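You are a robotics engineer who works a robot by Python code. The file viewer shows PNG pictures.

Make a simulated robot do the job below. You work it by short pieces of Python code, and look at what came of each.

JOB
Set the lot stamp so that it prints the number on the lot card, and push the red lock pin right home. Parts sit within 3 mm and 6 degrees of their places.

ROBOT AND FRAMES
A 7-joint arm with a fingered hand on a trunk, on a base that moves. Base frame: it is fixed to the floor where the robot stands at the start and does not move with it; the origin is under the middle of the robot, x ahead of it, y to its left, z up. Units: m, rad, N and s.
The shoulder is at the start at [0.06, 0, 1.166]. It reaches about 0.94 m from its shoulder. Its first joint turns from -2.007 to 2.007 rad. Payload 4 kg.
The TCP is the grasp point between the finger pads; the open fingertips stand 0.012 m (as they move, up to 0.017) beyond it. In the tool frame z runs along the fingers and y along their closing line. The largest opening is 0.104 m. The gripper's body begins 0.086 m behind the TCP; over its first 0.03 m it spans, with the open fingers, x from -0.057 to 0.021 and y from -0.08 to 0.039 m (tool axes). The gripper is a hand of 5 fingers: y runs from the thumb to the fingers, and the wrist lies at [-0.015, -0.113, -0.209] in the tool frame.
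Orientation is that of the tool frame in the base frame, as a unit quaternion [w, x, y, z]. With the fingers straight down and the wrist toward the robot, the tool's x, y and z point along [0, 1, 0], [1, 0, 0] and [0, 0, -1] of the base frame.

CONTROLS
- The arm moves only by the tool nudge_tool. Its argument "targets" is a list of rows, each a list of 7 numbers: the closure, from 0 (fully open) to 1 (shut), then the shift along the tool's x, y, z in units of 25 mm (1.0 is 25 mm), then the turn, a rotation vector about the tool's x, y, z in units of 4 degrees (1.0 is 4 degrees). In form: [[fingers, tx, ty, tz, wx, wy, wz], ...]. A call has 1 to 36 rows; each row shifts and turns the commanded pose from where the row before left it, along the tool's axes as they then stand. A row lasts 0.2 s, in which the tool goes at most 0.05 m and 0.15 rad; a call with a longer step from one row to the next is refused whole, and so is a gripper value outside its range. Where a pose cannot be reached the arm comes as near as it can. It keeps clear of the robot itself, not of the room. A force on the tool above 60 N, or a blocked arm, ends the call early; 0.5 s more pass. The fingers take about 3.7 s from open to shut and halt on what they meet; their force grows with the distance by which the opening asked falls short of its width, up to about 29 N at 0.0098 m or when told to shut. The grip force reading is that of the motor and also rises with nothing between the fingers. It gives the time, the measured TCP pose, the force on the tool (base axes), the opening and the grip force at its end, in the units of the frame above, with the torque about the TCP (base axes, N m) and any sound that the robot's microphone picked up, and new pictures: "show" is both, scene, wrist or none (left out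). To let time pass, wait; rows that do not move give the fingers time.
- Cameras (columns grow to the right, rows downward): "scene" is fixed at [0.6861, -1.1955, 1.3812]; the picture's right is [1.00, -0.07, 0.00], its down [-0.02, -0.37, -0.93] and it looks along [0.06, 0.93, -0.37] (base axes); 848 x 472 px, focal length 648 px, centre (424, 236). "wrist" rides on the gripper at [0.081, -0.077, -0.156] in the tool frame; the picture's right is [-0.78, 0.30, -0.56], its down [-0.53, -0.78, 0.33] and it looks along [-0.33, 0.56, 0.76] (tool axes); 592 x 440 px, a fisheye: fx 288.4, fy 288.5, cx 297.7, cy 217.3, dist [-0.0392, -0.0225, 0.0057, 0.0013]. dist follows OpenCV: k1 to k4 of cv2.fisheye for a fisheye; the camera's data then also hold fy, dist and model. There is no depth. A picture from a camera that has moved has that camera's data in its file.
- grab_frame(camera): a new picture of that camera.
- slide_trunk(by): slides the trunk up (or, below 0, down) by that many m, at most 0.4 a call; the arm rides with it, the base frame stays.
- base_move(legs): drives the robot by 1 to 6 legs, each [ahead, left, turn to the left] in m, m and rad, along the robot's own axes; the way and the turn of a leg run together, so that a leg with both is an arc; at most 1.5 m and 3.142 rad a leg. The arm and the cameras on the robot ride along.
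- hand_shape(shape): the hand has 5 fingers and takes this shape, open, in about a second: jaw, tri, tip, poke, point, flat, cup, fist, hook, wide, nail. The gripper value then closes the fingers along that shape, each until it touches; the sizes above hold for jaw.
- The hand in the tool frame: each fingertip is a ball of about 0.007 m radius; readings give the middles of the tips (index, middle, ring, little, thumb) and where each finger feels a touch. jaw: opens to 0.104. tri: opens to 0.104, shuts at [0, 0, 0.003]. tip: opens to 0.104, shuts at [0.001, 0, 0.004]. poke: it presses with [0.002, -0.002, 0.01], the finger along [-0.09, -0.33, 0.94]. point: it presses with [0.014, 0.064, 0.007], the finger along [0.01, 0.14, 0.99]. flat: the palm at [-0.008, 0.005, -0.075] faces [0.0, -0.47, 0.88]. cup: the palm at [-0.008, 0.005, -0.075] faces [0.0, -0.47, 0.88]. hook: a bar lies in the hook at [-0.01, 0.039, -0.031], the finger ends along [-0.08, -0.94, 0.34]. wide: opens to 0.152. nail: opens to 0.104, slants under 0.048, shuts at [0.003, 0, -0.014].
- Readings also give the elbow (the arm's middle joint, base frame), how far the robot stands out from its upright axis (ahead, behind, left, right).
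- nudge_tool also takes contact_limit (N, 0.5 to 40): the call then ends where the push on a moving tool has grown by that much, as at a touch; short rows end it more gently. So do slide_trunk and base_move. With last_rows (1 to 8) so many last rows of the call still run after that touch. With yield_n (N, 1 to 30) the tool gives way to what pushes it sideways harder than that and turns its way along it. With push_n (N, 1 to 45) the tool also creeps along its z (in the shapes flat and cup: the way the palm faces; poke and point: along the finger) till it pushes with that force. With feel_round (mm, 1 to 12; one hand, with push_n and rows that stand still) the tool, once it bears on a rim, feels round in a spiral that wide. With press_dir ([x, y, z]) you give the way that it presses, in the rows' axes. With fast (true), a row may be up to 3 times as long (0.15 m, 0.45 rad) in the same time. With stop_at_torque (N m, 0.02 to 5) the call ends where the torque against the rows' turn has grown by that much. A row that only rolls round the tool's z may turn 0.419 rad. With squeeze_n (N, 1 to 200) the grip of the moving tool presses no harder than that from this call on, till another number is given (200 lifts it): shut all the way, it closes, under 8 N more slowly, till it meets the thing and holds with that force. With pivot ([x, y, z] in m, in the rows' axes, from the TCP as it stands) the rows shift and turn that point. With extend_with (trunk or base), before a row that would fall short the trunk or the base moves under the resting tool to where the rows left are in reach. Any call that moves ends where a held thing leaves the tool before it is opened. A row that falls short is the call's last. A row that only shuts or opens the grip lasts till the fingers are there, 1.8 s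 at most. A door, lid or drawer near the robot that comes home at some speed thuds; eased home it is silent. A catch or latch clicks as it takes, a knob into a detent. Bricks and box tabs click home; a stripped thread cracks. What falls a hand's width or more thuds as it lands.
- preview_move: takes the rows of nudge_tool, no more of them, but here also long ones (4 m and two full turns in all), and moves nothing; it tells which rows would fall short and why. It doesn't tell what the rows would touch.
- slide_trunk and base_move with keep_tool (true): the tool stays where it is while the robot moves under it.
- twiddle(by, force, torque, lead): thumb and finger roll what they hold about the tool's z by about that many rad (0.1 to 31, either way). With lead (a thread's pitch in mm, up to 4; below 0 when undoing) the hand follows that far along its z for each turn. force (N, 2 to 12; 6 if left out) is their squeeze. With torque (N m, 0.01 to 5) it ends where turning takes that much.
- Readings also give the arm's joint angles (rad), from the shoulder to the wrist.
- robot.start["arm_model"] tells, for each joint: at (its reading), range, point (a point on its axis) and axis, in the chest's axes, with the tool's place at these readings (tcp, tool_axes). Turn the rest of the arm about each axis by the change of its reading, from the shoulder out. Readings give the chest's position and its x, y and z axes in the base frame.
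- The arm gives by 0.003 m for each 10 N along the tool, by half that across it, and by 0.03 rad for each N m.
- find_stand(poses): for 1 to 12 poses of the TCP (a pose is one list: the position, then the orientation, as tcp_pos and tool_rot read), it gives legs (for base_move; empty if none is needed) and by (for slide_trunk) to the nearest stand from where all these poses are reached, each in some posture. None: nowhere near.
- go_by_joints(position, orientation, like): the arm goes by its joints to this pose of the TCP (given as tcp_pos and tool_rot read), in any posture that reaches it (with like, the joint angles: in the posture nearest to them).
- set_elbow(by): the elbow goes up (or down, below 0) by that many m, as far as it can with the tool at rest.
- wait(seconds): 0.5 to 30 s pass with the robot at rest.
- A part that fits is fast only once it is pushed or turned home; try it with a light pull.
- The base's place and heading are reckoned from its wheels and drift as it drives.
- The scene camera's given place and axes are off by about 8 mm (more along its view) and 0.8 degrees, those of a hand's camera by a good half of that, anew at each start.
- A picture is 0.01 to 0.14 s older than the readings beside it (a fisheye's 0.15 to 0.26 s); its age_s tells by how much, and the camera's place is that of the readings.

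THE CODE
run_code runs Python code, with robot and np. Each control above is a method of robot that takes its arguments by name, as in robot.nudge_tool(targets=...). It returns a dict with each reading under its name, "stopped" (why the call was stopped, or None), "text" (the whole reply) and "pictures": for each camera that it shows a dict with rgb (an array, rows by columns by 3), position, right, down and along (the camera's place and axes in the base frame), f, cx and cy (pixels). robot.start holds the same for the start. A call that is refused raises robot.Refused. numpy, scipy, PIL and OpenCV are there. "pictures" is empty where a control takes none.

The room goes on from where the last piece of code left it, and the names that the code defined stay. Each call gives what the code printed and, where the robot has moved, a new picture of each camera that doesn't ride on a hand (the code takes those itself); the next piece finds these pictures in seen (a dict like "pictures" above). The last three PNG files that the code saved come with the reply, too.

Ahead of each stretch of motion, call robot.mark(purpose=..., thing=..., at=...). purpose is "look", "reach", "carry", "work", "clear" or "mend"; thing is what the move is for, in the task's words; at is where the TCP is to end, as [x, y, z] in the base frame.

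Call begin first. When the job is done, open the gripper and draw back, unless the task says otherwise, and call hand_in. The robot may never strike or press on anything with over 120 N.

Request:
begin()

```text
The code runs in /workdir/runs/start0.
t: 0.0
tcp_pos: [0.334, -0.3346, 1.1176]
tool_rot: [0.0, 0.707, 0.708, -0.001]
ft_force: [-0.2, 0.9, 0.4]
wrist_torque: [0.03, -0.01, -0.03]
opening: 0.1037
grasp_force: 0.1
shape: jaw
fingertips: [[0.0058, 0.0582, 0.0022], [-0.011, 0.0595, 0.004], [-0.028, 0.0584, 0.0], [-0.0423, 0.0565, -0.0188], [0.0004, -0.0585, 0.0023]]
joint angles: [1.147, 0.239, 0.005, 1.868, 0.773, 0.897, -1.599]
elbow: [0.0957, -0.0766, 1.5061]
trunk travel left (down, up): [-0.746, 0.244]
robot x, y, heading: [0.0005, 0.0015, 0.0]
stands out: [0.41, 0.276, 0.276, 0.397]
chest position: [0.0009, -0.0002, 1.1668]
chest axes: [[1.0, 0.0, -0.0005], [0.0, 1.0, 0.0004], [0.0005, -0.0004, 1.0]]
at 0 s; pictures: scene
```

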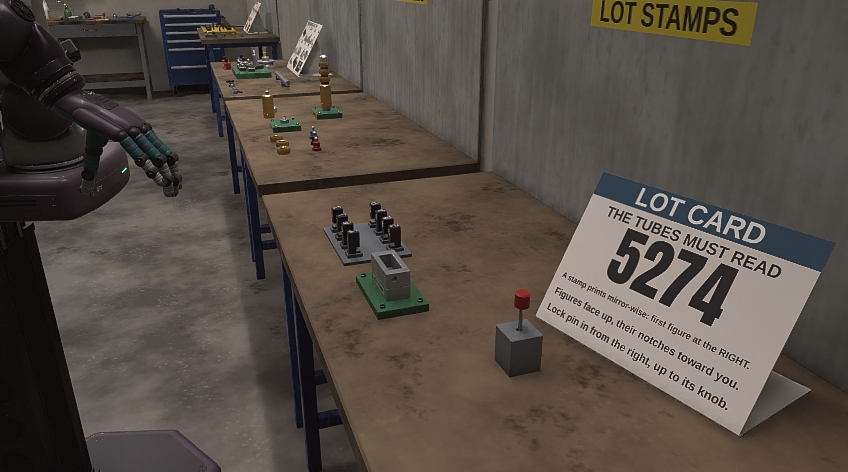

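```python
from PIL import Image
import cv2, json
print({k:(v if k not in('pictures','text') else None) for k,v in robot.start.items()})
s=robot.grab_frame(camera='scene'); w=robot.grab_frame(camera='wrist')
print(s['text']); print(w['text'])
S=s['pictures']['scene']; W=w['pictures']['wrist']
print({k:v for k,v in S.items() if k!='rgb'}); print({k:v for k,v in W.items() if k!='rgb'})
im=Image.fromarray(S['rgb'])
im.crop((300,180,460,330)).resize((1280,1200),Image.BICUBIC).save('a.png')
im.crop((480,160,848,450)).resize((1472,1160),Image.BICUBIC).save('b.png')
Image.fromarray(W['rgb']).resize((1184,880),Image.BICUBIC).save('c.png')
```

```text
{'stopped': None, 'text': None, 't': 0.0, 'tcp_pos': [0.334, -0.3346, 1.1176], 'tool_rot': [0.0, 0.707, 0.708, -0.001], 'ft_force': [-0.2, 0.9, 0.4], 'wrist_torque': [0.03, -0.01, -0.03], 'opening': 0.1037, 'grasp_force': 0.1, 'shape': 'jaw', 'fingertips': [[0.0058, 0.0582, 0.0022], [-0.011, 0.0595, 0.004], [-0.028, 0.0584, 0.0], [-0.0423, 0.0565, -0.0188], [0.0004, -0.0585, 0.0023]], 'joint angles': [1.147, 0.239, 0.005, 1.868, 0.773, 0.897, -1.599], 'elbow': [0.0957, -0.0766, 1.5061], 'trunk travel left (down, up)': [-0.746, 0.244], 'robot x, y, heading': [0.0005, 0.0015, 0.0], 'stands out': [0.41, 0.276, 0.276, 0.397], 'chest position': [0.0009, -0.0002, 1.1668], 'chest axes': [[1.0, 0.0, -0.0005], [0.0, 1.0, 0.0004], [0.0005, -0.0004, 1.0]], 'pictures': None, 'arm_model': {'at': [1.14651, 0.23963, 0.00471, 1.86803, 0.77405, 0.8971, -1.59872], 'range': [[-1.95477, 1.95477], [-0.31416, 2.70526], [-2.56563, 2.56563], [0.03491, 2.6529], [-2.86234, 2.86234], [-2.00713, 2.00713], [-3.00197, 3.00197]], 'point': [[0.0594, 0.0004, -0.0999], [0.0594, 0.0004, 0.0001], [0.0696, -0.0222, 0.1022], [0.0934, -0.0751, 0.3402], [0.1335, -0.1627,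 0.283], [0.2188, -0.3486, 0.1614], [0.2609, -0.3487, 0.1055]], 'axis': [[0.0005, -0.0004, -1.0], [0.9113, 0.4117, 0.0003], [0.0972, -0.2159, 0.9716], [0.9094, 0.4159, 0.0014], [0.3582, -0.7815, -0.5109], [0.7981, -0.0278, 0.6019], [0.6022, -0.0004, -0.7984]], 'slides': [False, False, False, False, False, False, False], 'tcp': [0.3323, -0.3337, -0.0478], 'tool_axes': [[0.0001, 1.0, -0.0004], [1.0, -0.0001, 0.0004], [0.0004, -0.0004, -1.0]]}}
taken
taken
{'position': array([ 0.6861, -1.1955,  1.3812]), 'right': array([ 0.9978, -0.0657,  0.    ]), 'down': array([-0.0245, -0.3722, -0.9278]), 'along': array([ 0.0609,  0.9258, -0.373 ]), 'f': 648.4, 'cx': 424.0, 'cy': 236.0, 'age_s': 0.113}
{'position': array([ 0.256 , -0.2536,  1.273 ]), 'right': array([ 0.2967, -0.7768,  0.5555]), 'down': array([-0.7766, -0.5349, -0.333 ]), 'along': array([ 0.5558, -0.3325, -0.7619]), 'f': 288.4, 'cx': 297.7, 'cy': 217.3, 'fy': 288.5, 'dist': array([-0.0392, -0.0225,  0.0057,  0.0013]), 'model': 'fisheye', 'age_s': 0.201}
at 0 s; pictures: a.png, b.png, c.png
```

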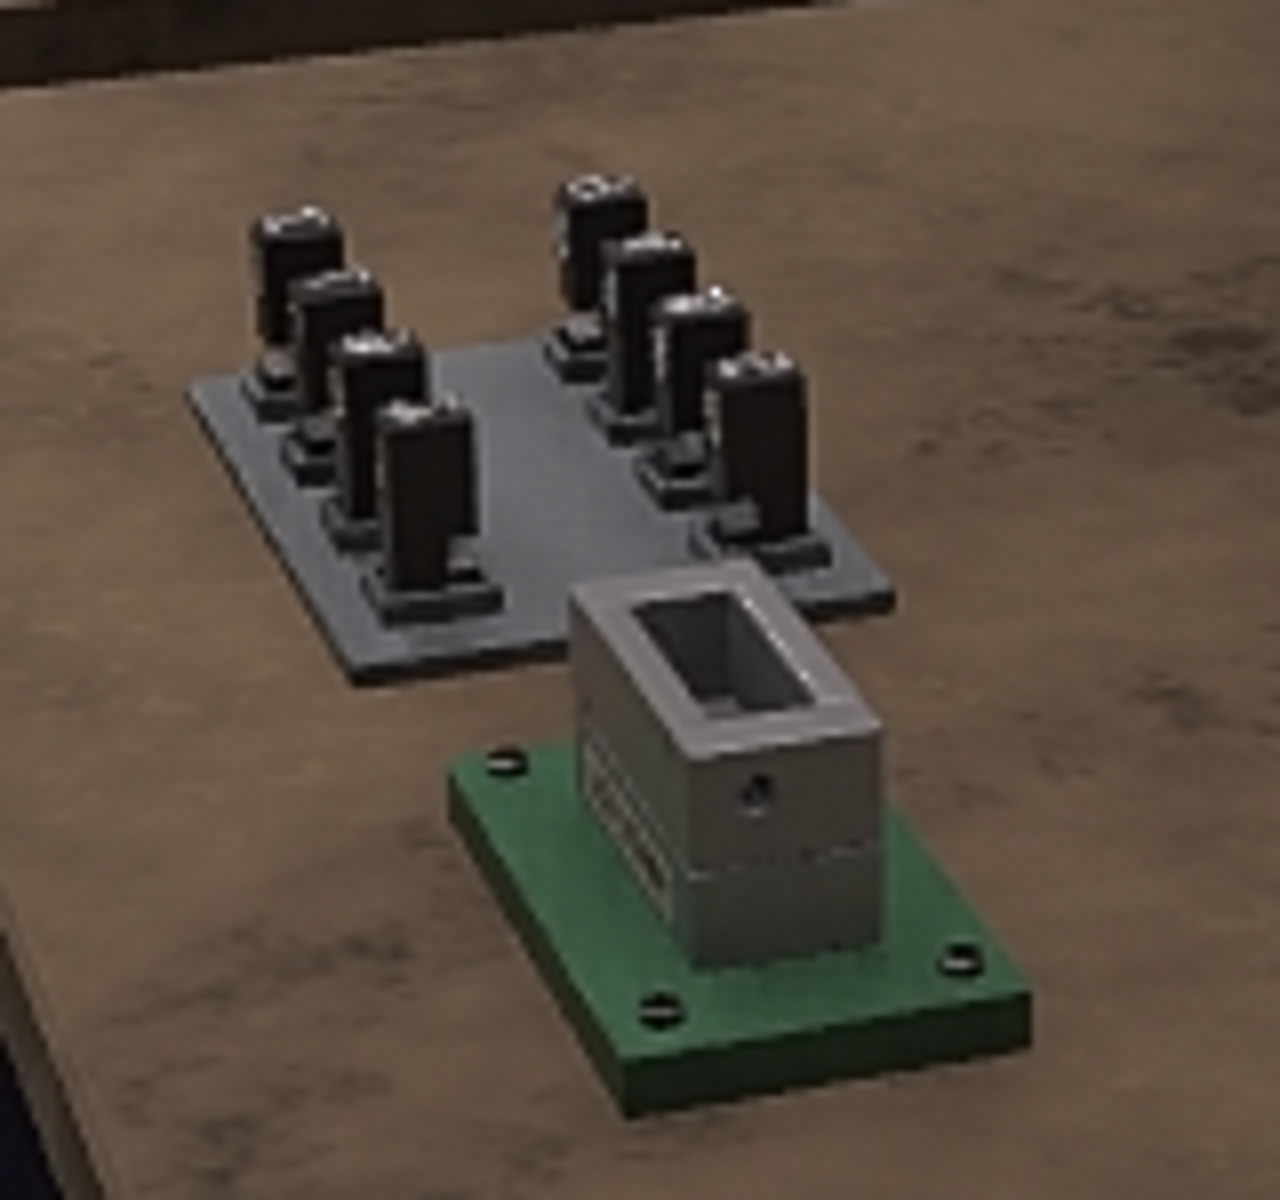

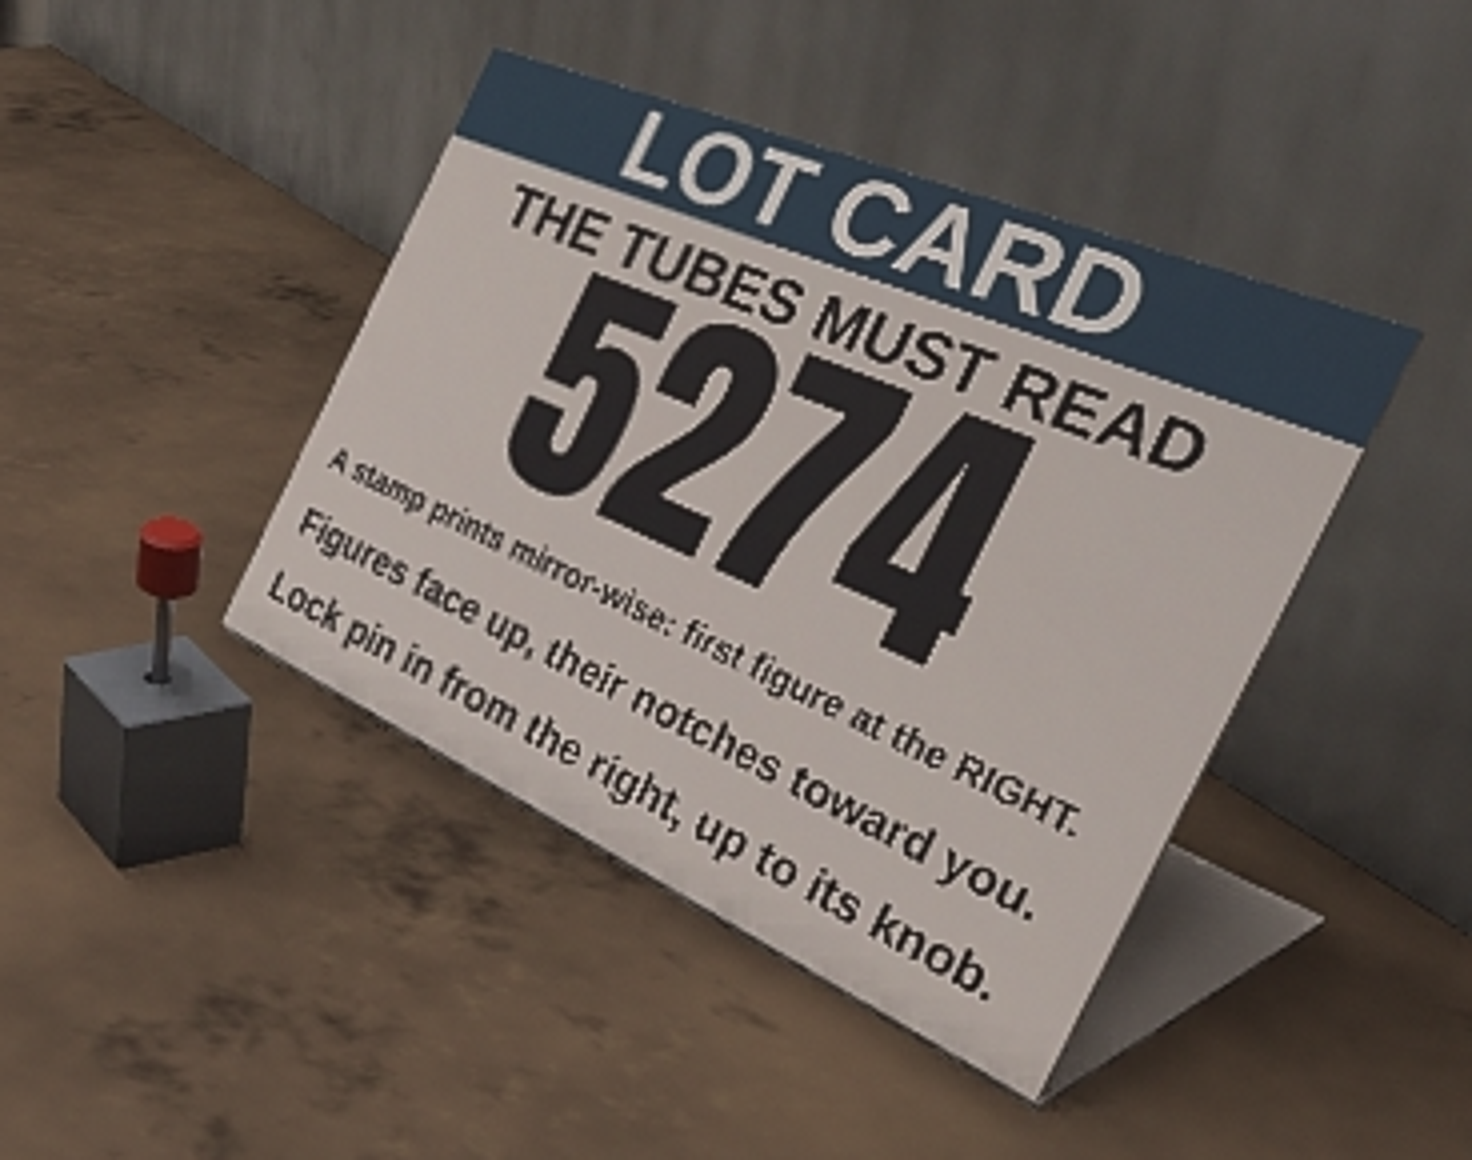

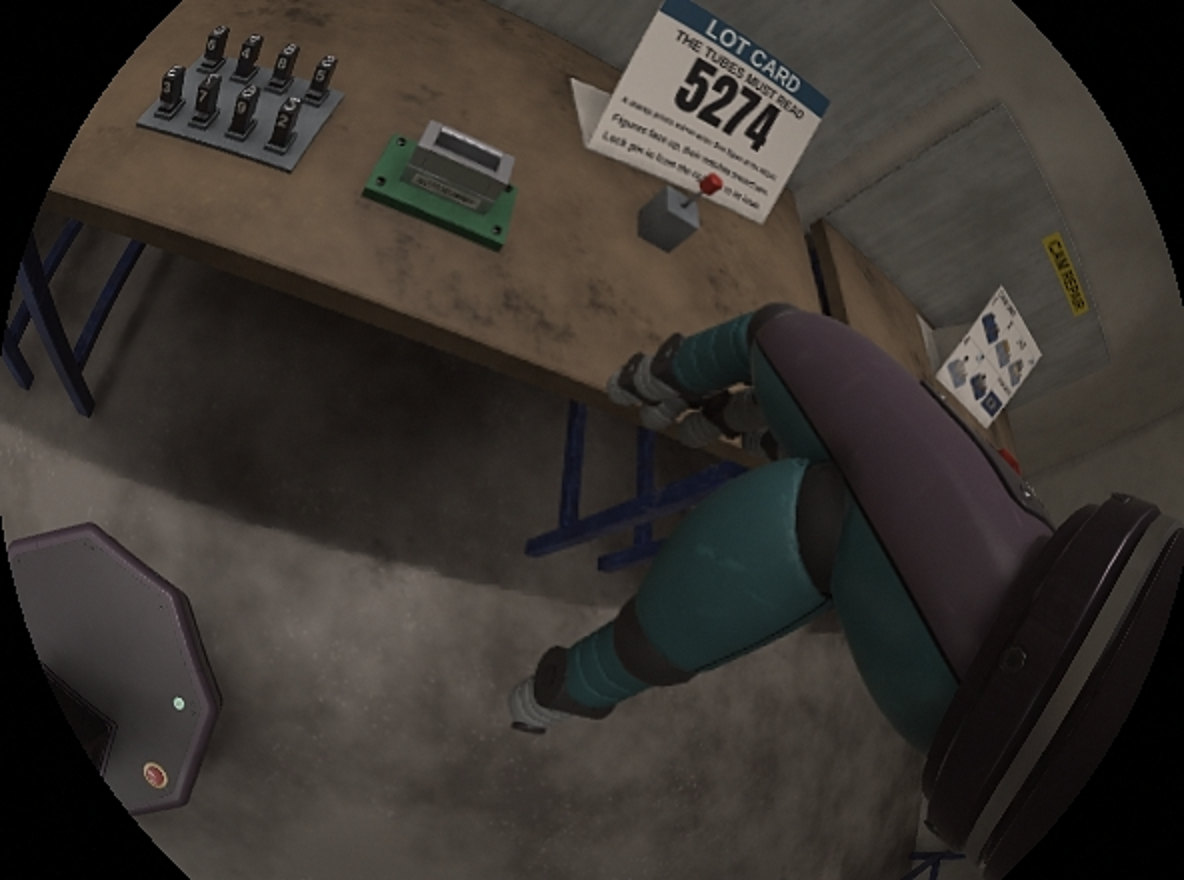

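```python
from scipy.spatial.transform import Rotation as Rot
def grab(cam,n=8):
    acc=None
    for i in range(n):
        p=robot.grab_frame(camera=cam)['pictures'][cam]
        acc=p['rgb'].astype(float) if acc is None else acc+p['rgb']
    p=dict(p); p['rgb']=(acc/n)
    return p
def ray(P,u,v):
    if P.get('model')=='fisheye':
        K=np.array([[P['f'],0,P['cx']],[0,P['fy'],P['cy']],[0,0,1]])
        xd=(u-P['cx'])/P['f']; yd=(v-P['cy'])/P['fy']; td=np.hypot(xd,yd); k=P['dist']; t=td
        for _ in range(20):
            t=t-(t*(1+k[0]*t**2+k[1]*t**4+k[2]*t**6+k[3]*t**8)-td)/(1+3*k[0]*t**2+5*k[1]*t**4+7*k[2]*t**6+9*k[3]*t**8)
        d=np.array([np.sin(t)*xd/max(td,1e-9),np.sin(t)*yd/max(td,1e-9),np.cos(t)])
    else:
        d=np.array([(u-P['cx'])/P['f'],(v-P['cy'])/P['f'],1.])
    d=d[0]*P['right']+d[1]*P['down']+d[2]*P['along']
    return np.array(P['position']),d/np.linalg.norm(d)
def proj(P,X):
    X=np.atleast_2d(X)-P['position']
    x=X@P['right'];y=X@P['down'];z=X@P['along']
    if P.get('model')=='fisheye':
        r=np.hypot(x,y);t=np.arctan2(r,z);k=P['dist']
        td=t*(1+k[0]*t**2+k[1]*t**4+k[2]*t**6+k[3]*t**8)
        return np.c_[P['cx']+P['f']*td*x/np.maximum(r,1e-12),P['cy']+P['fy']*td*y/np.maximum(r,1e-12)]
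    return np.c_[P['cx']+P['f']*x/z,P['cy']+P['f']*y/z]
def tri(*rays):
    A=np.zeros((3,3));b=np.zeros(3)
    for o,d in rays:
        M=np.eye(3)-np.outer(d,d);A+=M;b+=M@o
    X=np.linalg.solve(A,b)
    return X,[round(float(np.linalg.norm(np.cross(X-o,d))),4) for o,d in rays]
def onz(P,u,v,z):
    o,d=ray(P,u,v);return o+d*(z-o[2])/d[2]
def crop(P,box,k,name,gain=1.0,gamma=1.0,pts=None,grid=True,lines=None):
    x0,y0,x1,y1=box
    a=np.clip(P['rgb'][y0:y1,x0:x1].astype(np.float32)/255*gain,0,1)**gamma*255
    a=cv2.resize(a,None,fx=k,fy=k,interpolation=cv2.INTER_CUBIC)
    a=np.ascontiguousarray(np.clip(a,0,255).astype(np.uint8))
    if grid:
        st=10 if k>=5 else (20 if k>=3 else 50)
        for x in range((x0//st+1)*st,x1,st):
            X=int((x-x0+.5)*k);cv2.line(a,(X,0),(X,8),(255,255,0),1);cv2.putText(a,str(x),(X-12,22),0,0.4,(255,255,0),1)
        for y in range((y0//st+1)*st,y1,st):
            Y=int((y-y0+.5)*k);cv2.line(a,(0,Y),(8,Y),(255,255,0),1);cv2.putText(a,str(y),(10,Y+4),0,0.4,(255,255,0),1)
    T=lambda p:(int(round((p[0]-x0+.5)*k-.5)),int(round((p[1]-y0+.5)*k-.5)))
    if pts is not None:
        for p in pts: cv2.drawMarker(a,T(p),(0,255,255),cv2.MARKER_CROSS,8,1)
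    if lines is not None:
        for L in lines:
            for p,q in zip(L[:-1],L[1:]): cv2.line(a,T(p),T(q),(0,255,0),1,cv2.LINE_AA)
    Image.fromarray(a).save(name)
S0=grab('scene',12);W0=grab('wrist',12)
crop(W0,(60,0,190,95),10,'a.png',gain=1.5,gamma=0.8)
crop(W0,(170,50,280,135),10,'b.png',gain=1.3,gamma=0.8)
crop(S0,(315,190,440,325),9,'c.png',gain=1.5,gamma=0.8)
```

```text
at 0 s; pictures: a.png, b.png, c.png
```

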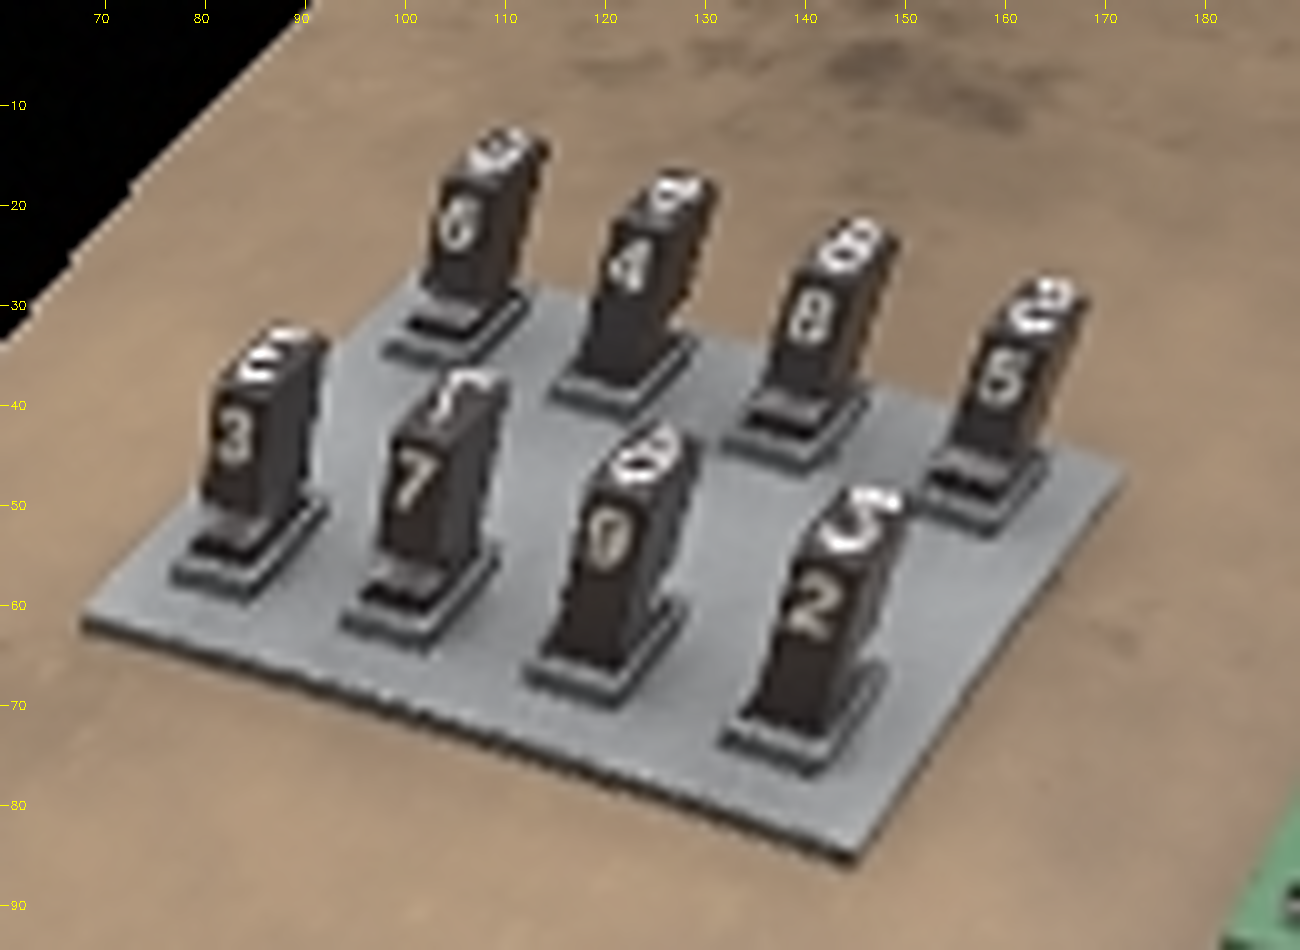

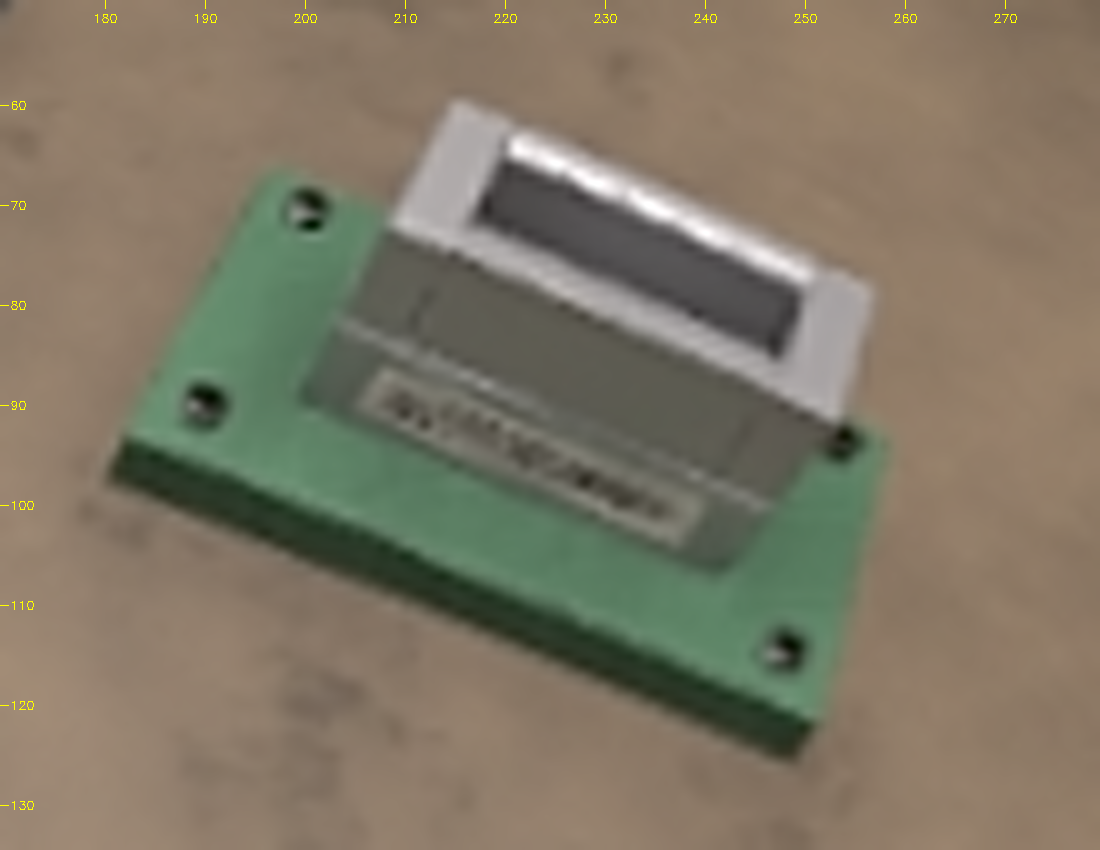

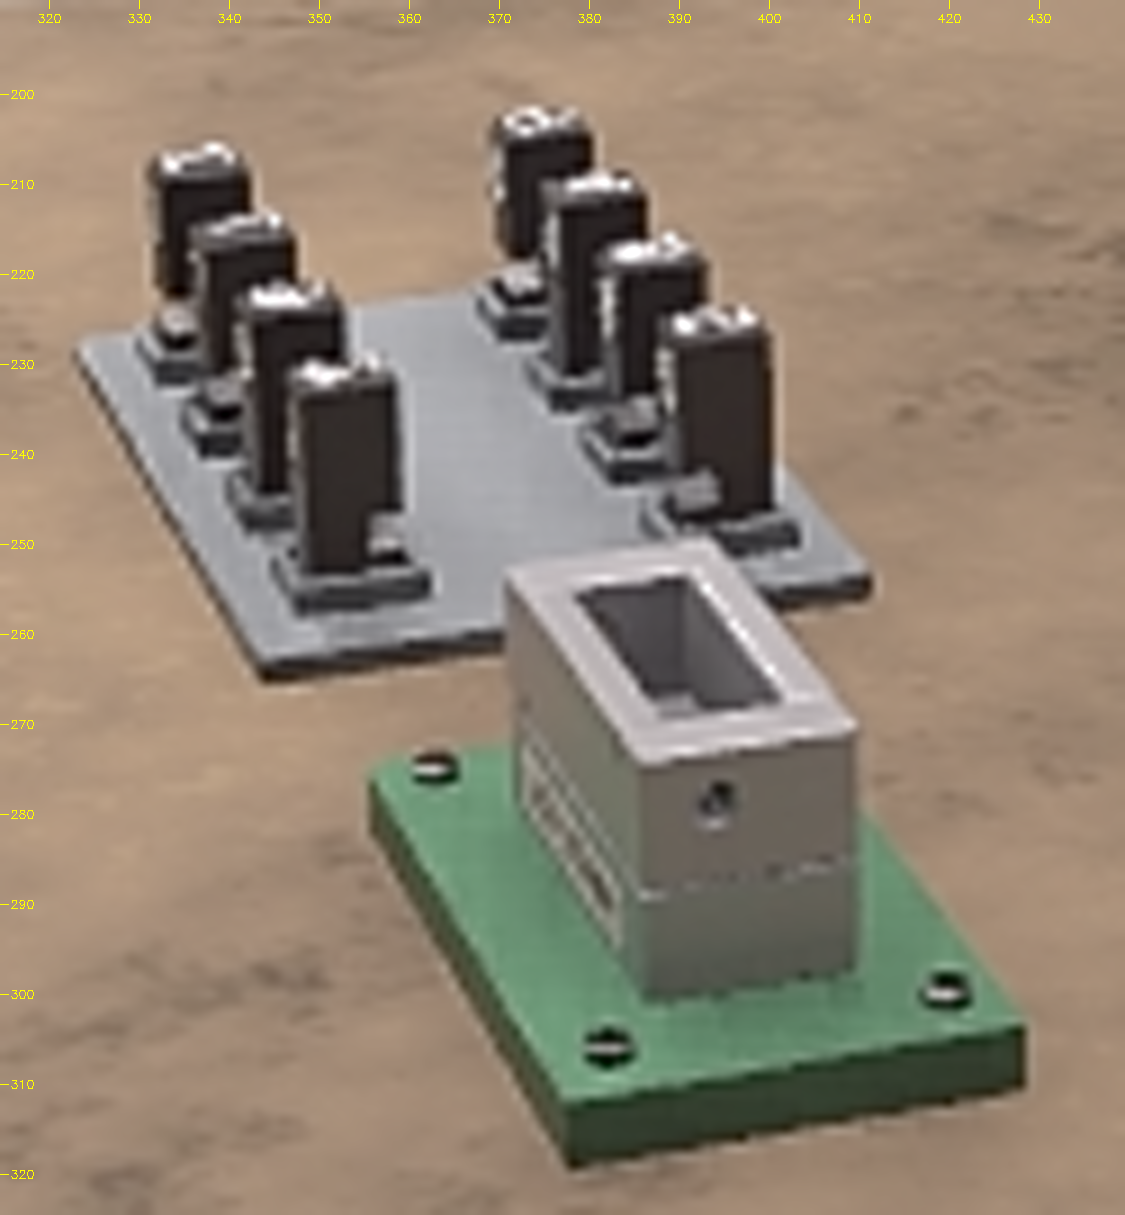

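```python
pairs={
'screwFL':((362.8,274.8),(190,89.8)),
'screwFR':((382,305.8),(247.7,114.4)),
'screwBR':((419.6,299.4),(253.5,93.5)),
'topFL':((370.6,253.2),(208.3,71.8)),
'topFR':((385.8,274.2),(252.8,91.8)),
'topBR':((409.8,270.5),(257,78)),
'topBL':((393.3,249.8),(215.2,59.3)),
'baseFR':((377.7,312),(251.3,121.7)),
'baseFRb':((377.8,319.2),(248.8,125.6)),
'baseFL':((355.3,275.5),(181.8,93)),
'rackFR':((343.7,263.3),(145.2,84.5)),
'rackFL':((322.6,228),(67.7,61)),
'rackBR':((411.3,253.3),(172.3,46.5)),
't2':((352.7,231),(145.3,51.3)),
't5':((394.3,225.3),(163.5,30.2)),
't7':((341.7,214.8),(105,39.3)),
't4':((380.7,210),(126.5,19.2)),
't3':((336.3,207.3),(86.6,35)),
't6':((374.6,203),(109,14.8)),
}
for k,(a,b) in pairs.items():
    X,e=tri(ray(S0,*a),ray(W0,*b));print(k,X.round(4),e)
crop(S0,(485,280,555,385),10,'a.png',gain=1.5,gamma=0.8)
crop(W0,(310,75,375,135),14,'b.png',gain=1.3,gamma=0.8)
crop(S0,(0,0,220,240),5,'c.png',gain=1.5,gamma=0.7)
```

```text
screwFL [ 0.646  -0.124   0.8776] [0.0013, 0.0013]
screwFR [ 0.6801 -0.2467  0.8782] [0.0012, 0.0012]
screwBR [ 0.7433 -0.2281  0.8787] [0.0018, 0.0018]
topFL [ 0.662  -0.137   0.9262] [0.0019, 0.0019]
topFR [ 0.6876 -0.2279  0.9265] [0.0013, 0.0013]
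topBR [ 0.7282 -0.2158  0.9277] [0.0027, 0.0027]
topBL [ 0.7026 -0.1258  0.9274] [0.0025, 0.0025]
baseFR [ 0.6728 -0.2614  0.8747] [0.001, 0.001]
baseFRb [ 0.6727 -0.2623  0.8619] [0.0011, 0.0011]
baseFL [ 0.6319 -0.1154  0.8725] [0.0013, 0.0013]
rackFR [ 0.6066 -0.0413  0.8641] [0.001, 0.001]
rackFL [0.5503 0.1579 0.862 ] [0.0011, 0.0011]
rackBR [ 0.7401 -0.003   0.8661] [0.0022, 0.0022]
t2 [ 0.6255 -0.0071  0.9187] [0.0022, 0.0022]
t5 [0.7073 0.0173 0.9193] [0.0022, 0.0022]
t7 [0.5991 0.0891 0.918 ] [0.0021, 0.0021]
t4 [0.6806 0.1119 0.919 ] [0.0024, 0.0024]
t3 [0.5848 0.1379 0.9177] [0.002, 0.002]
t6 [0.6674 0.1619 0.9182] [0.0027, 0.0027]
at 0 s; pictures: a.png, b.png, c.png
```

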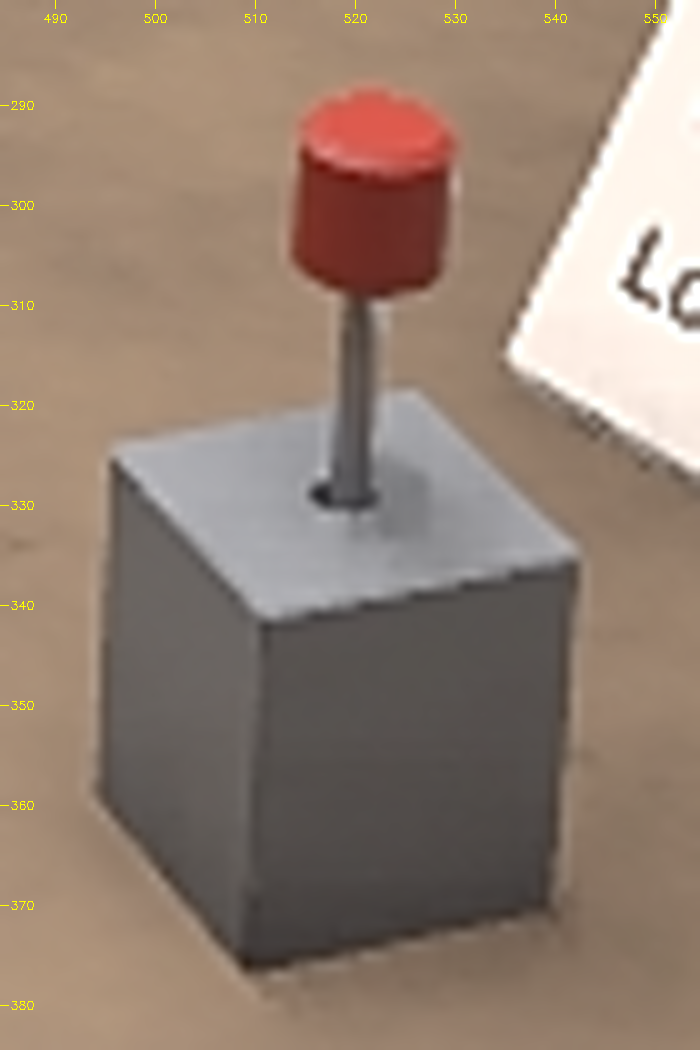

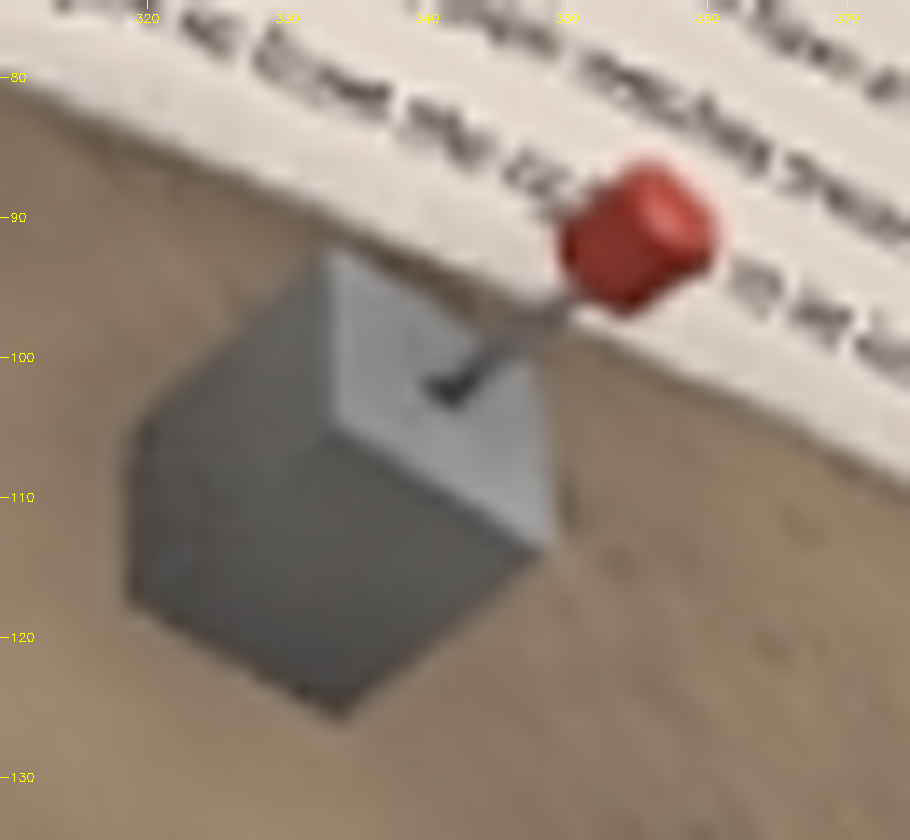

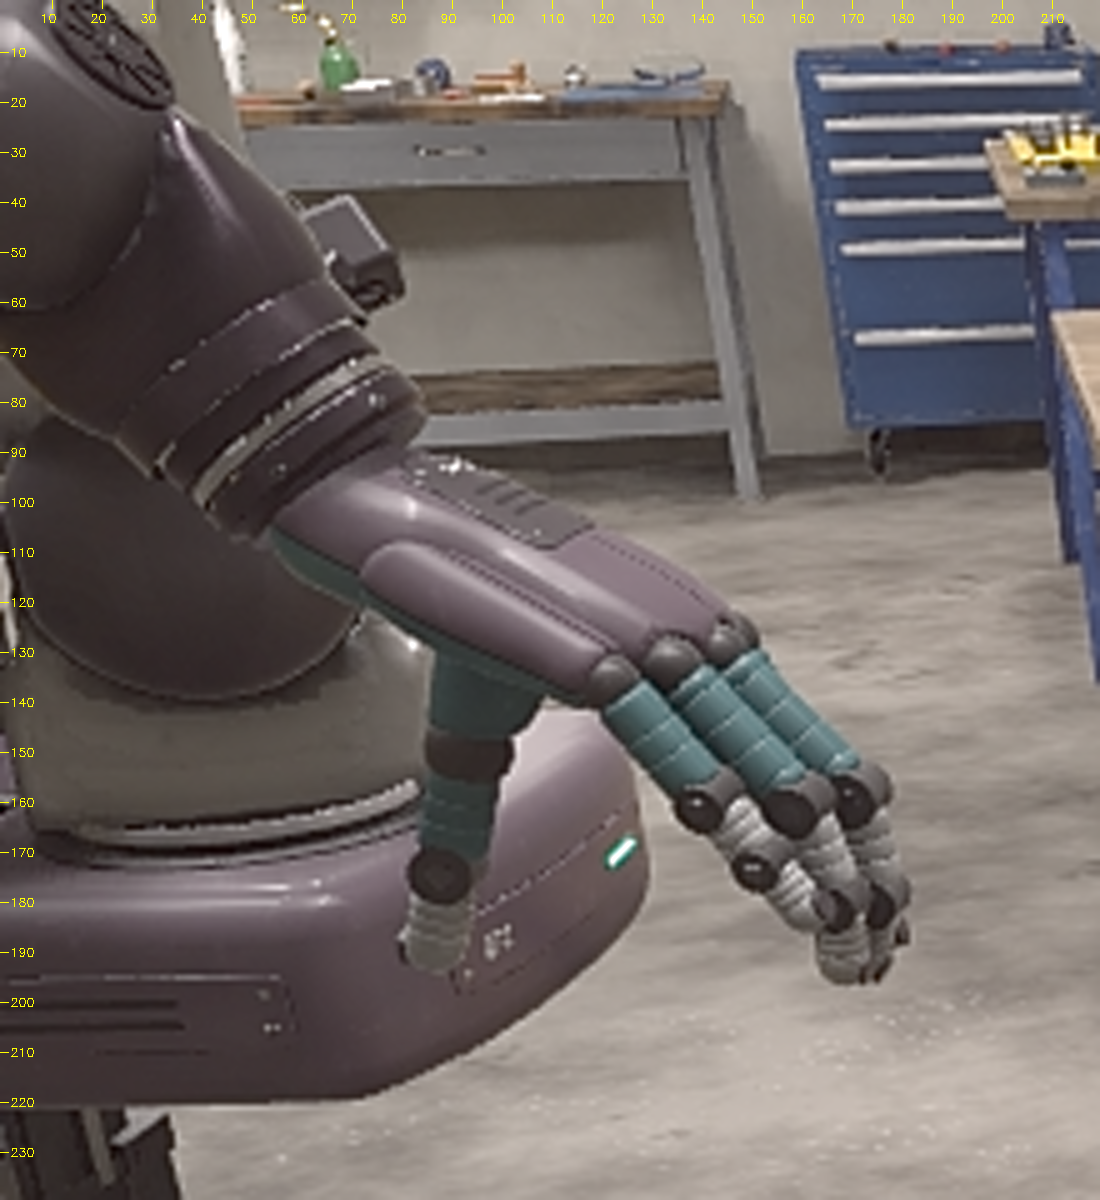

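```python
for k,(a,b) in {'knobtop':((522,292.8),(357.7,89.7)),'hole':((518.8,329),(341.6,102.2)),'bFR':((510.7,341.5),(349,114)),'bFL':((495.5,324.7),(333.3,104.8)),'bBL':((526,318.5),(333,92)),'bFRb':((509,376.7),(333.8,126))}.items():
    X,e=tri(ray(S0,*a),ray(W0,*b));print(k,X.round(4),e)
for p in [(263,196),(367,470),(537,316),(740,434),(811,389),(490,172)]: print(p,onz(S0,*p,0.86).round(3))
print('cardtop',tri(ray(S0,835,243),ray(W0,415,51)), tri(ray(S0,604,172),ray(W0,333,-2)))
AM=robot.start['arm_model']
at=np.array(AM['at']);rng=np.array(AM['range']);PT=np.array(AM['point']);AX=np.array(AM['axis']);AX/=np.linalg.norm(AX,axis=1)[:,None]
def fk(q,full=False):
    R=np.eye(3);t=np.zeros(3);pts=[];axs=[]
    for i in range(7):
        pts.append(R@PT[i]+t);axs.append(R@AX[i])
        Ri=Rot.from_rotvec(AX[i]*(q[i]-at[i])).as_matrix()
        t=t+R@(PT[i]-Ri@PT[i]);R=R@Ri
    p=R@np.array(AM['tcp'])+t;Rt=R@np.array(AM['tool_axes']).T
    return (p,Rt,np.array(pts),np.array(axs)) if full else (p,Rt)
print(np.linalg.norm(PT[3]-PT[1]),np.linalg.norm(PT[5]-PT[3]))
def q2R(q): return Rot.from_quat([q[1],q[2],q[3],q[0]]).as_matrix()
def R2q(R):
    x,y,z,w=Rot.from_matrix(R).as_quat();return [float(w),float(x),float(y),float(z)]
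Rz=lambda a:Rot.from_rotvec([0,0,a]).as_matrix()
Rx=lambda a:Rot.from_rotvec([a,0,0]).as_matrix()
Ry=lambda a:Rot.from_rotvec([0,a,0]).as_matrix()
RD=np.array([[0,1,0],[1,0,0],[0,0,-1.]]).T
th=np.radians(15.7)
def Rtool(yaw=0,roll=0): return Rz(th+np.radians(yaw))@Rx(np.radians(roll))@RD
poses={'p5':([0.7073,0.0173,0.912],Rtool()),'p2':([0.6255,-0.007,0.912],Rtool(180)),'p7':([0.599,0.089,0.912],Rtool()),'p4':([0.6806,0.112,0.912],Rtool(180)),
'p4u':([0.6806,0.112,0.99],Rtool(180)),'h':([0.695,-0.177,0.945],Rtool()),'pin':([0.86,-0.43,0.96],Rtool(0,-40)),'pinu':([0.86,-0.43,1.03],Rtool(0,-40)),'ins0':([0.73,-0.33,0.917],Rtool(0,50)),'ins1':([0.705,-0.235,0.917],Rtool(0,50))}
for k,(p,R) in poses.items():
    r=robot.find_stand(poses=[list(p)+R2q(R)]);print(k,r['text'])
print(robot.find_stand(poses=[list(p)+R2q(R) for p,R in poses.values()])['text'])
```

```text
knobtop [ 0.8738 -0.4087  0.9792] [0.0027, 0.0027]
hole [ 0.8734 -0.4067  0.9217] [0.0033, 0.0033]
bFR [ 0.856  -0.4372  0.92  ] [0.0028, 0.0028]
bFL [ 0.8427 -0.3901  0.9193] [0.0022, 0.0022]
bBL [ 0.89   -0.3757  0.92  ] [0.0025, 0.0025]
bFRb [ 0.8565 -0.4362  0.8621] [0.0024, 0.0024]
(263, 196) [0.38  0.397 0.86 ]
(367, 470) [ 0.66  -0.608  0.86 ]
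(537, 316) [ 0.934 -0.267  0.86 ]
(740, 434) [ 1.115 -0.576  0.86 ]
(811, 389) [ 1.259 -0.492  0.86 ]
(490, 172) [0.991 0.575 0.86 ]
cardtop (array([ 1.22212847, -0.51508425,  1.08849975]), [0.0033, 0.0033]) (array([ 1.04180273, -0.20761965,  1.08457661]), [0.0022, 0.0022])
0.35003465542714485 0.3499954999710711
p5 legs: []
by: 0.0
p2 legs: [[0.15, 0.0, 0.0]]
by: 0.0
p7 legs: []
by: 0.0
p4 legs: [[0.225, 0.0, 0.0]]
by: 0.0
p4u legs: [[0.225, 0.0, 0.0]]
by: 0.0
h legs: [[0.075, 0.0, 0.0]]
by: 0.0
pin legs: [[0.15, -0.15, 0.0]]
by: 0.0
pinu legs: [[0.15, -0.15, 0.0]]
by: 0.0
ins0 legs: [[0.225, -0.15, 0.0]]
by: 0.0
ins1 legs: [[0.15, -0.15, 0.0]]
by: 0.0
legs: [[0.3, -0.15, 0.0]]
by: 0.0
at 0 s; pictures: scene
```

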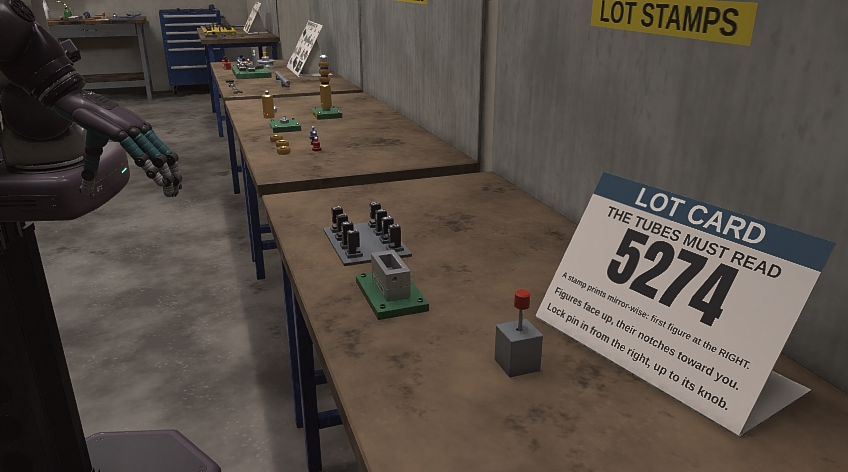

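```python
from scipy.optimize import least_squares
U=np.array([np.cos(th),np.sin(th),0]);V=np.array([-np.sin(th),np.cos(th),0]);Z=np.array([0,0,1.])
T2B=lambda u,v,z:u*U+v*V+z*Z
B2T=lambda X:np.array([np.dot(X,U),np.dot(X,V),np.dot(X,Z)])
mid=rng.mean(1);half=(rng[:,1]-rng[:,0])/2
def ik(p,R,q,it=25,ns=0.15):
    q=q.copy()
    for i in range(it):
        pp,RR,pts,axs=fk(q,True)
        e=np.r_[p-pp,0.3*Rot.from_matrix(R@RR.T).as_rotvec()]
        J=np.vstack([np.cross(axs,pp-pts).T,0.3*axs.T])
        Ji=J.T@np.linalg.inv(J@J.T+1e-4*np.eye(6))
        g=-((q-mid)/half)**5*ns*(i<it-4)
        dq=Ji@e+(np.eye(7)-Ji@J)@g
        q=np.clip(q+dq*min(1,0.4/max(1e-9,abs(dq).max())),rng[:,0],rng[:,1])
    return q,np.linalg.norm(e)
seq=[('h',(0.621,-0.358,0.945),0,0),('5',(0.686,-0.175,0.912),0,0),('7',(0.6,-0.076,0.912),0,0),('hu',(0.621,-0.358,0.99),0,0),('m45',(0.62,-0.30,0.99),-45,0),('m90',(0.62,-0.25,0.99),-90,0),('m135',(0.61,-0.2,0.99),-135,0),('2u',(0.6,-0.176,0.98),-180,0),('2',(0.6,-0.176,0.912),-180,0),('4',(0.686,-0.076,0.912),-180,0),('4u',(0.686,-0.076,0.99),-180,0),('m135',(0.66,-0.15,0.99),-135,0),('m90',(0.65,-0.22,0.99),-90,0),('h',(0.621,-0.358,0.945),0,0),('pin',(0.731,-0.628,0.97),0,-40),('pinu',(0.731,-0.628,1.04),0,-40),('mid',(0.66,-0.58,1.03),0,5),('i0',(0.617,-0.51,0.917),0,50),('i1',(0.617,-0.415,0.917),0,50)]
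def evalstand(bu,bv,hd,cz,verbose=False):
    C=T2B(bu,bv,cz);Rc=Rz(hd);q=at.copy();worst=9;we=0
    for n,p,yaw,roll in seq:
        q,e=ik(Rc.T@(T2B(*p)-C),Rc.T@Rtool(yaw,roll),q,it=14)
        m=min((q-rng[:,0]).min(),(rng[:,1]-q).min());worst=min(worst,m);we=max(we,e)
        if verbose: print(n,q.round(2),round(e,4),round(m,2),B2T(C+Rc@fk(q,True)[2][3]).round(2))
    return round(worst,2),round(we,4)
import time;t0=time.time()
for bu in (0.17,0.22):
  for bv in (-0.25,-0.32,-0.4):
    for cz in (1.167,1.25):
        print(bu,bv,cz,evalstand(bu,bv,th,cz))
print(time.time()-t0)
evalstand(0.19,-0.32,th,1.167,True)
```

```text
0.17 -0.25 1.167 (np.float64(0.04), np.float64(0.0))
0.17 -0.25 1.25 (np.float64(0.17), np.float64(0.0))
0.17 -0.32 1.167 (np.float64(0.06), np.float64(0.0))
0.17 -0.32 1.25 (np.float64(0.18), np.float64(0.0))
0.17 -0.4 1.167 (np.float64(0.0), np.float64(0.0001))
0.17 -0.4 1.25 (np.float64(0.02), np.float64(0.0))
0.22 -0.25 1.167 (np.float64(0.0), np.float64(0.002))
0.22 -0.25 1.25 (np.float64(0.08), np.float64(0.0))
0.22 -0.32 1.167 (np.float64(0.0), np.float64(0.0007))
0.22 -0.32 1.25 (np.float64(0.12), np.float64(0.0))
0.22 -0.4 1.167 (np.float64(0.02), np.float64(0.0))
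0.22 -0.4 1.25 (np.float64(0.0), np.float64(0.0248))
0.5930211544036865
h [-0.12  0.46 -0.36  2.37  2.47  0.4  -2.57] 0.0 0.28 [ 0.4  -0.3   1.48]
5 [-0.98  0.81 -0.7   2.09  2.52  0.25 -1.9 ] 0.0 0.34 [ 0.39 -0.11  1.41]
7 [-1.49  0.86 -0.83  2.15  2.39  0.11 -1.39] 0.0 0.47 [ 0.27 -0.05  1.4 ]
hu [-0.92  0.75 -1.32  2.36  1.91  0.79 -1.75] 0.0 0.29 [ 0.39 -0.13  1.42]
m45 [-0.89  0.4  -0.65  2.27  2.17 -0.4  -1.15] 0.0 0.38 [ 0.33 -0.21  1.49]
m90 [-0.68  0.54 -0.25  1.92  2.62 -1.06 -0.78] 0.0 0.24 [ 0.39 -0.21  1.47]
m135 [-0.29  0.7   0.23  1.63  2.83 -1.47 -0.14] 0.0 0.03 [ 0.47 -0.26  1.43]
2u [ 0.26  0.95  0.89  1.59  2.8  -1.48  0.72] 0.0 0.06 [ 0.52 -0.39  1.37]
2 [ 0.34  1.23  1.06  1.58  2.51 -1.46  0.88] 0.0 0.35 [ 0.56 -0.43  1.28]
4 [ 0.04  1.45  1.2   1.03  2.38 -1.72  0.9 ] 0.0 0.29 [ 0.6  -0.33  1.21]
4u [ 0.06  1.37  1.32  1.03  2.39 -1.85  0.98] 0.0 0.16 [ 0.59 -0.34  1.24]
m135 [ 0.11  1.18  1.15  1.35  2.25 -1.9   0.3 ] 0.0 0.11 [ 0.57 -0.35  1.3 ]
m90 [ 0.25  0.94  1.07  1.78  1.96 -1.66 -0.32] 0.0 0.35 [ 0.52 -0.39  1.37]
h [ 1.14  0.77  1.06  2.37  0.85 -0.51 -1.38] 0.0 0.28 [ 0.35 -0.54  1.42]
pin [ 0.93  0.79  0.58  1.88  0.79 -0.59 -1.86] 0.0 0.77 [ 0.4  -0.52  1.41]
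pinu [ 0.85  0.58  0.48  1.87  1.06 -0.42 -2.01] 0.0 0.78 [ 0.38 -0.46  1.46]
mid [ 0.7   0.49 -0.1   1.84  1.03  0.64 -1.55] 0.0 0.8 [ 0.37 -0.42  1.48]
i0 [ 0.97  1.    0.01  1.71  1.17  1.15 -1.57] 0.0 0.86 [ 0.42 -0.56  1.36]
i1 [ 0.92  0.93  0.12  1.96  1.32  0.97 -1.72] 0.0 0.69 [ 0.42 -0.54  1.38]
at 0 s; pictures: none, as the robot has not moved
```

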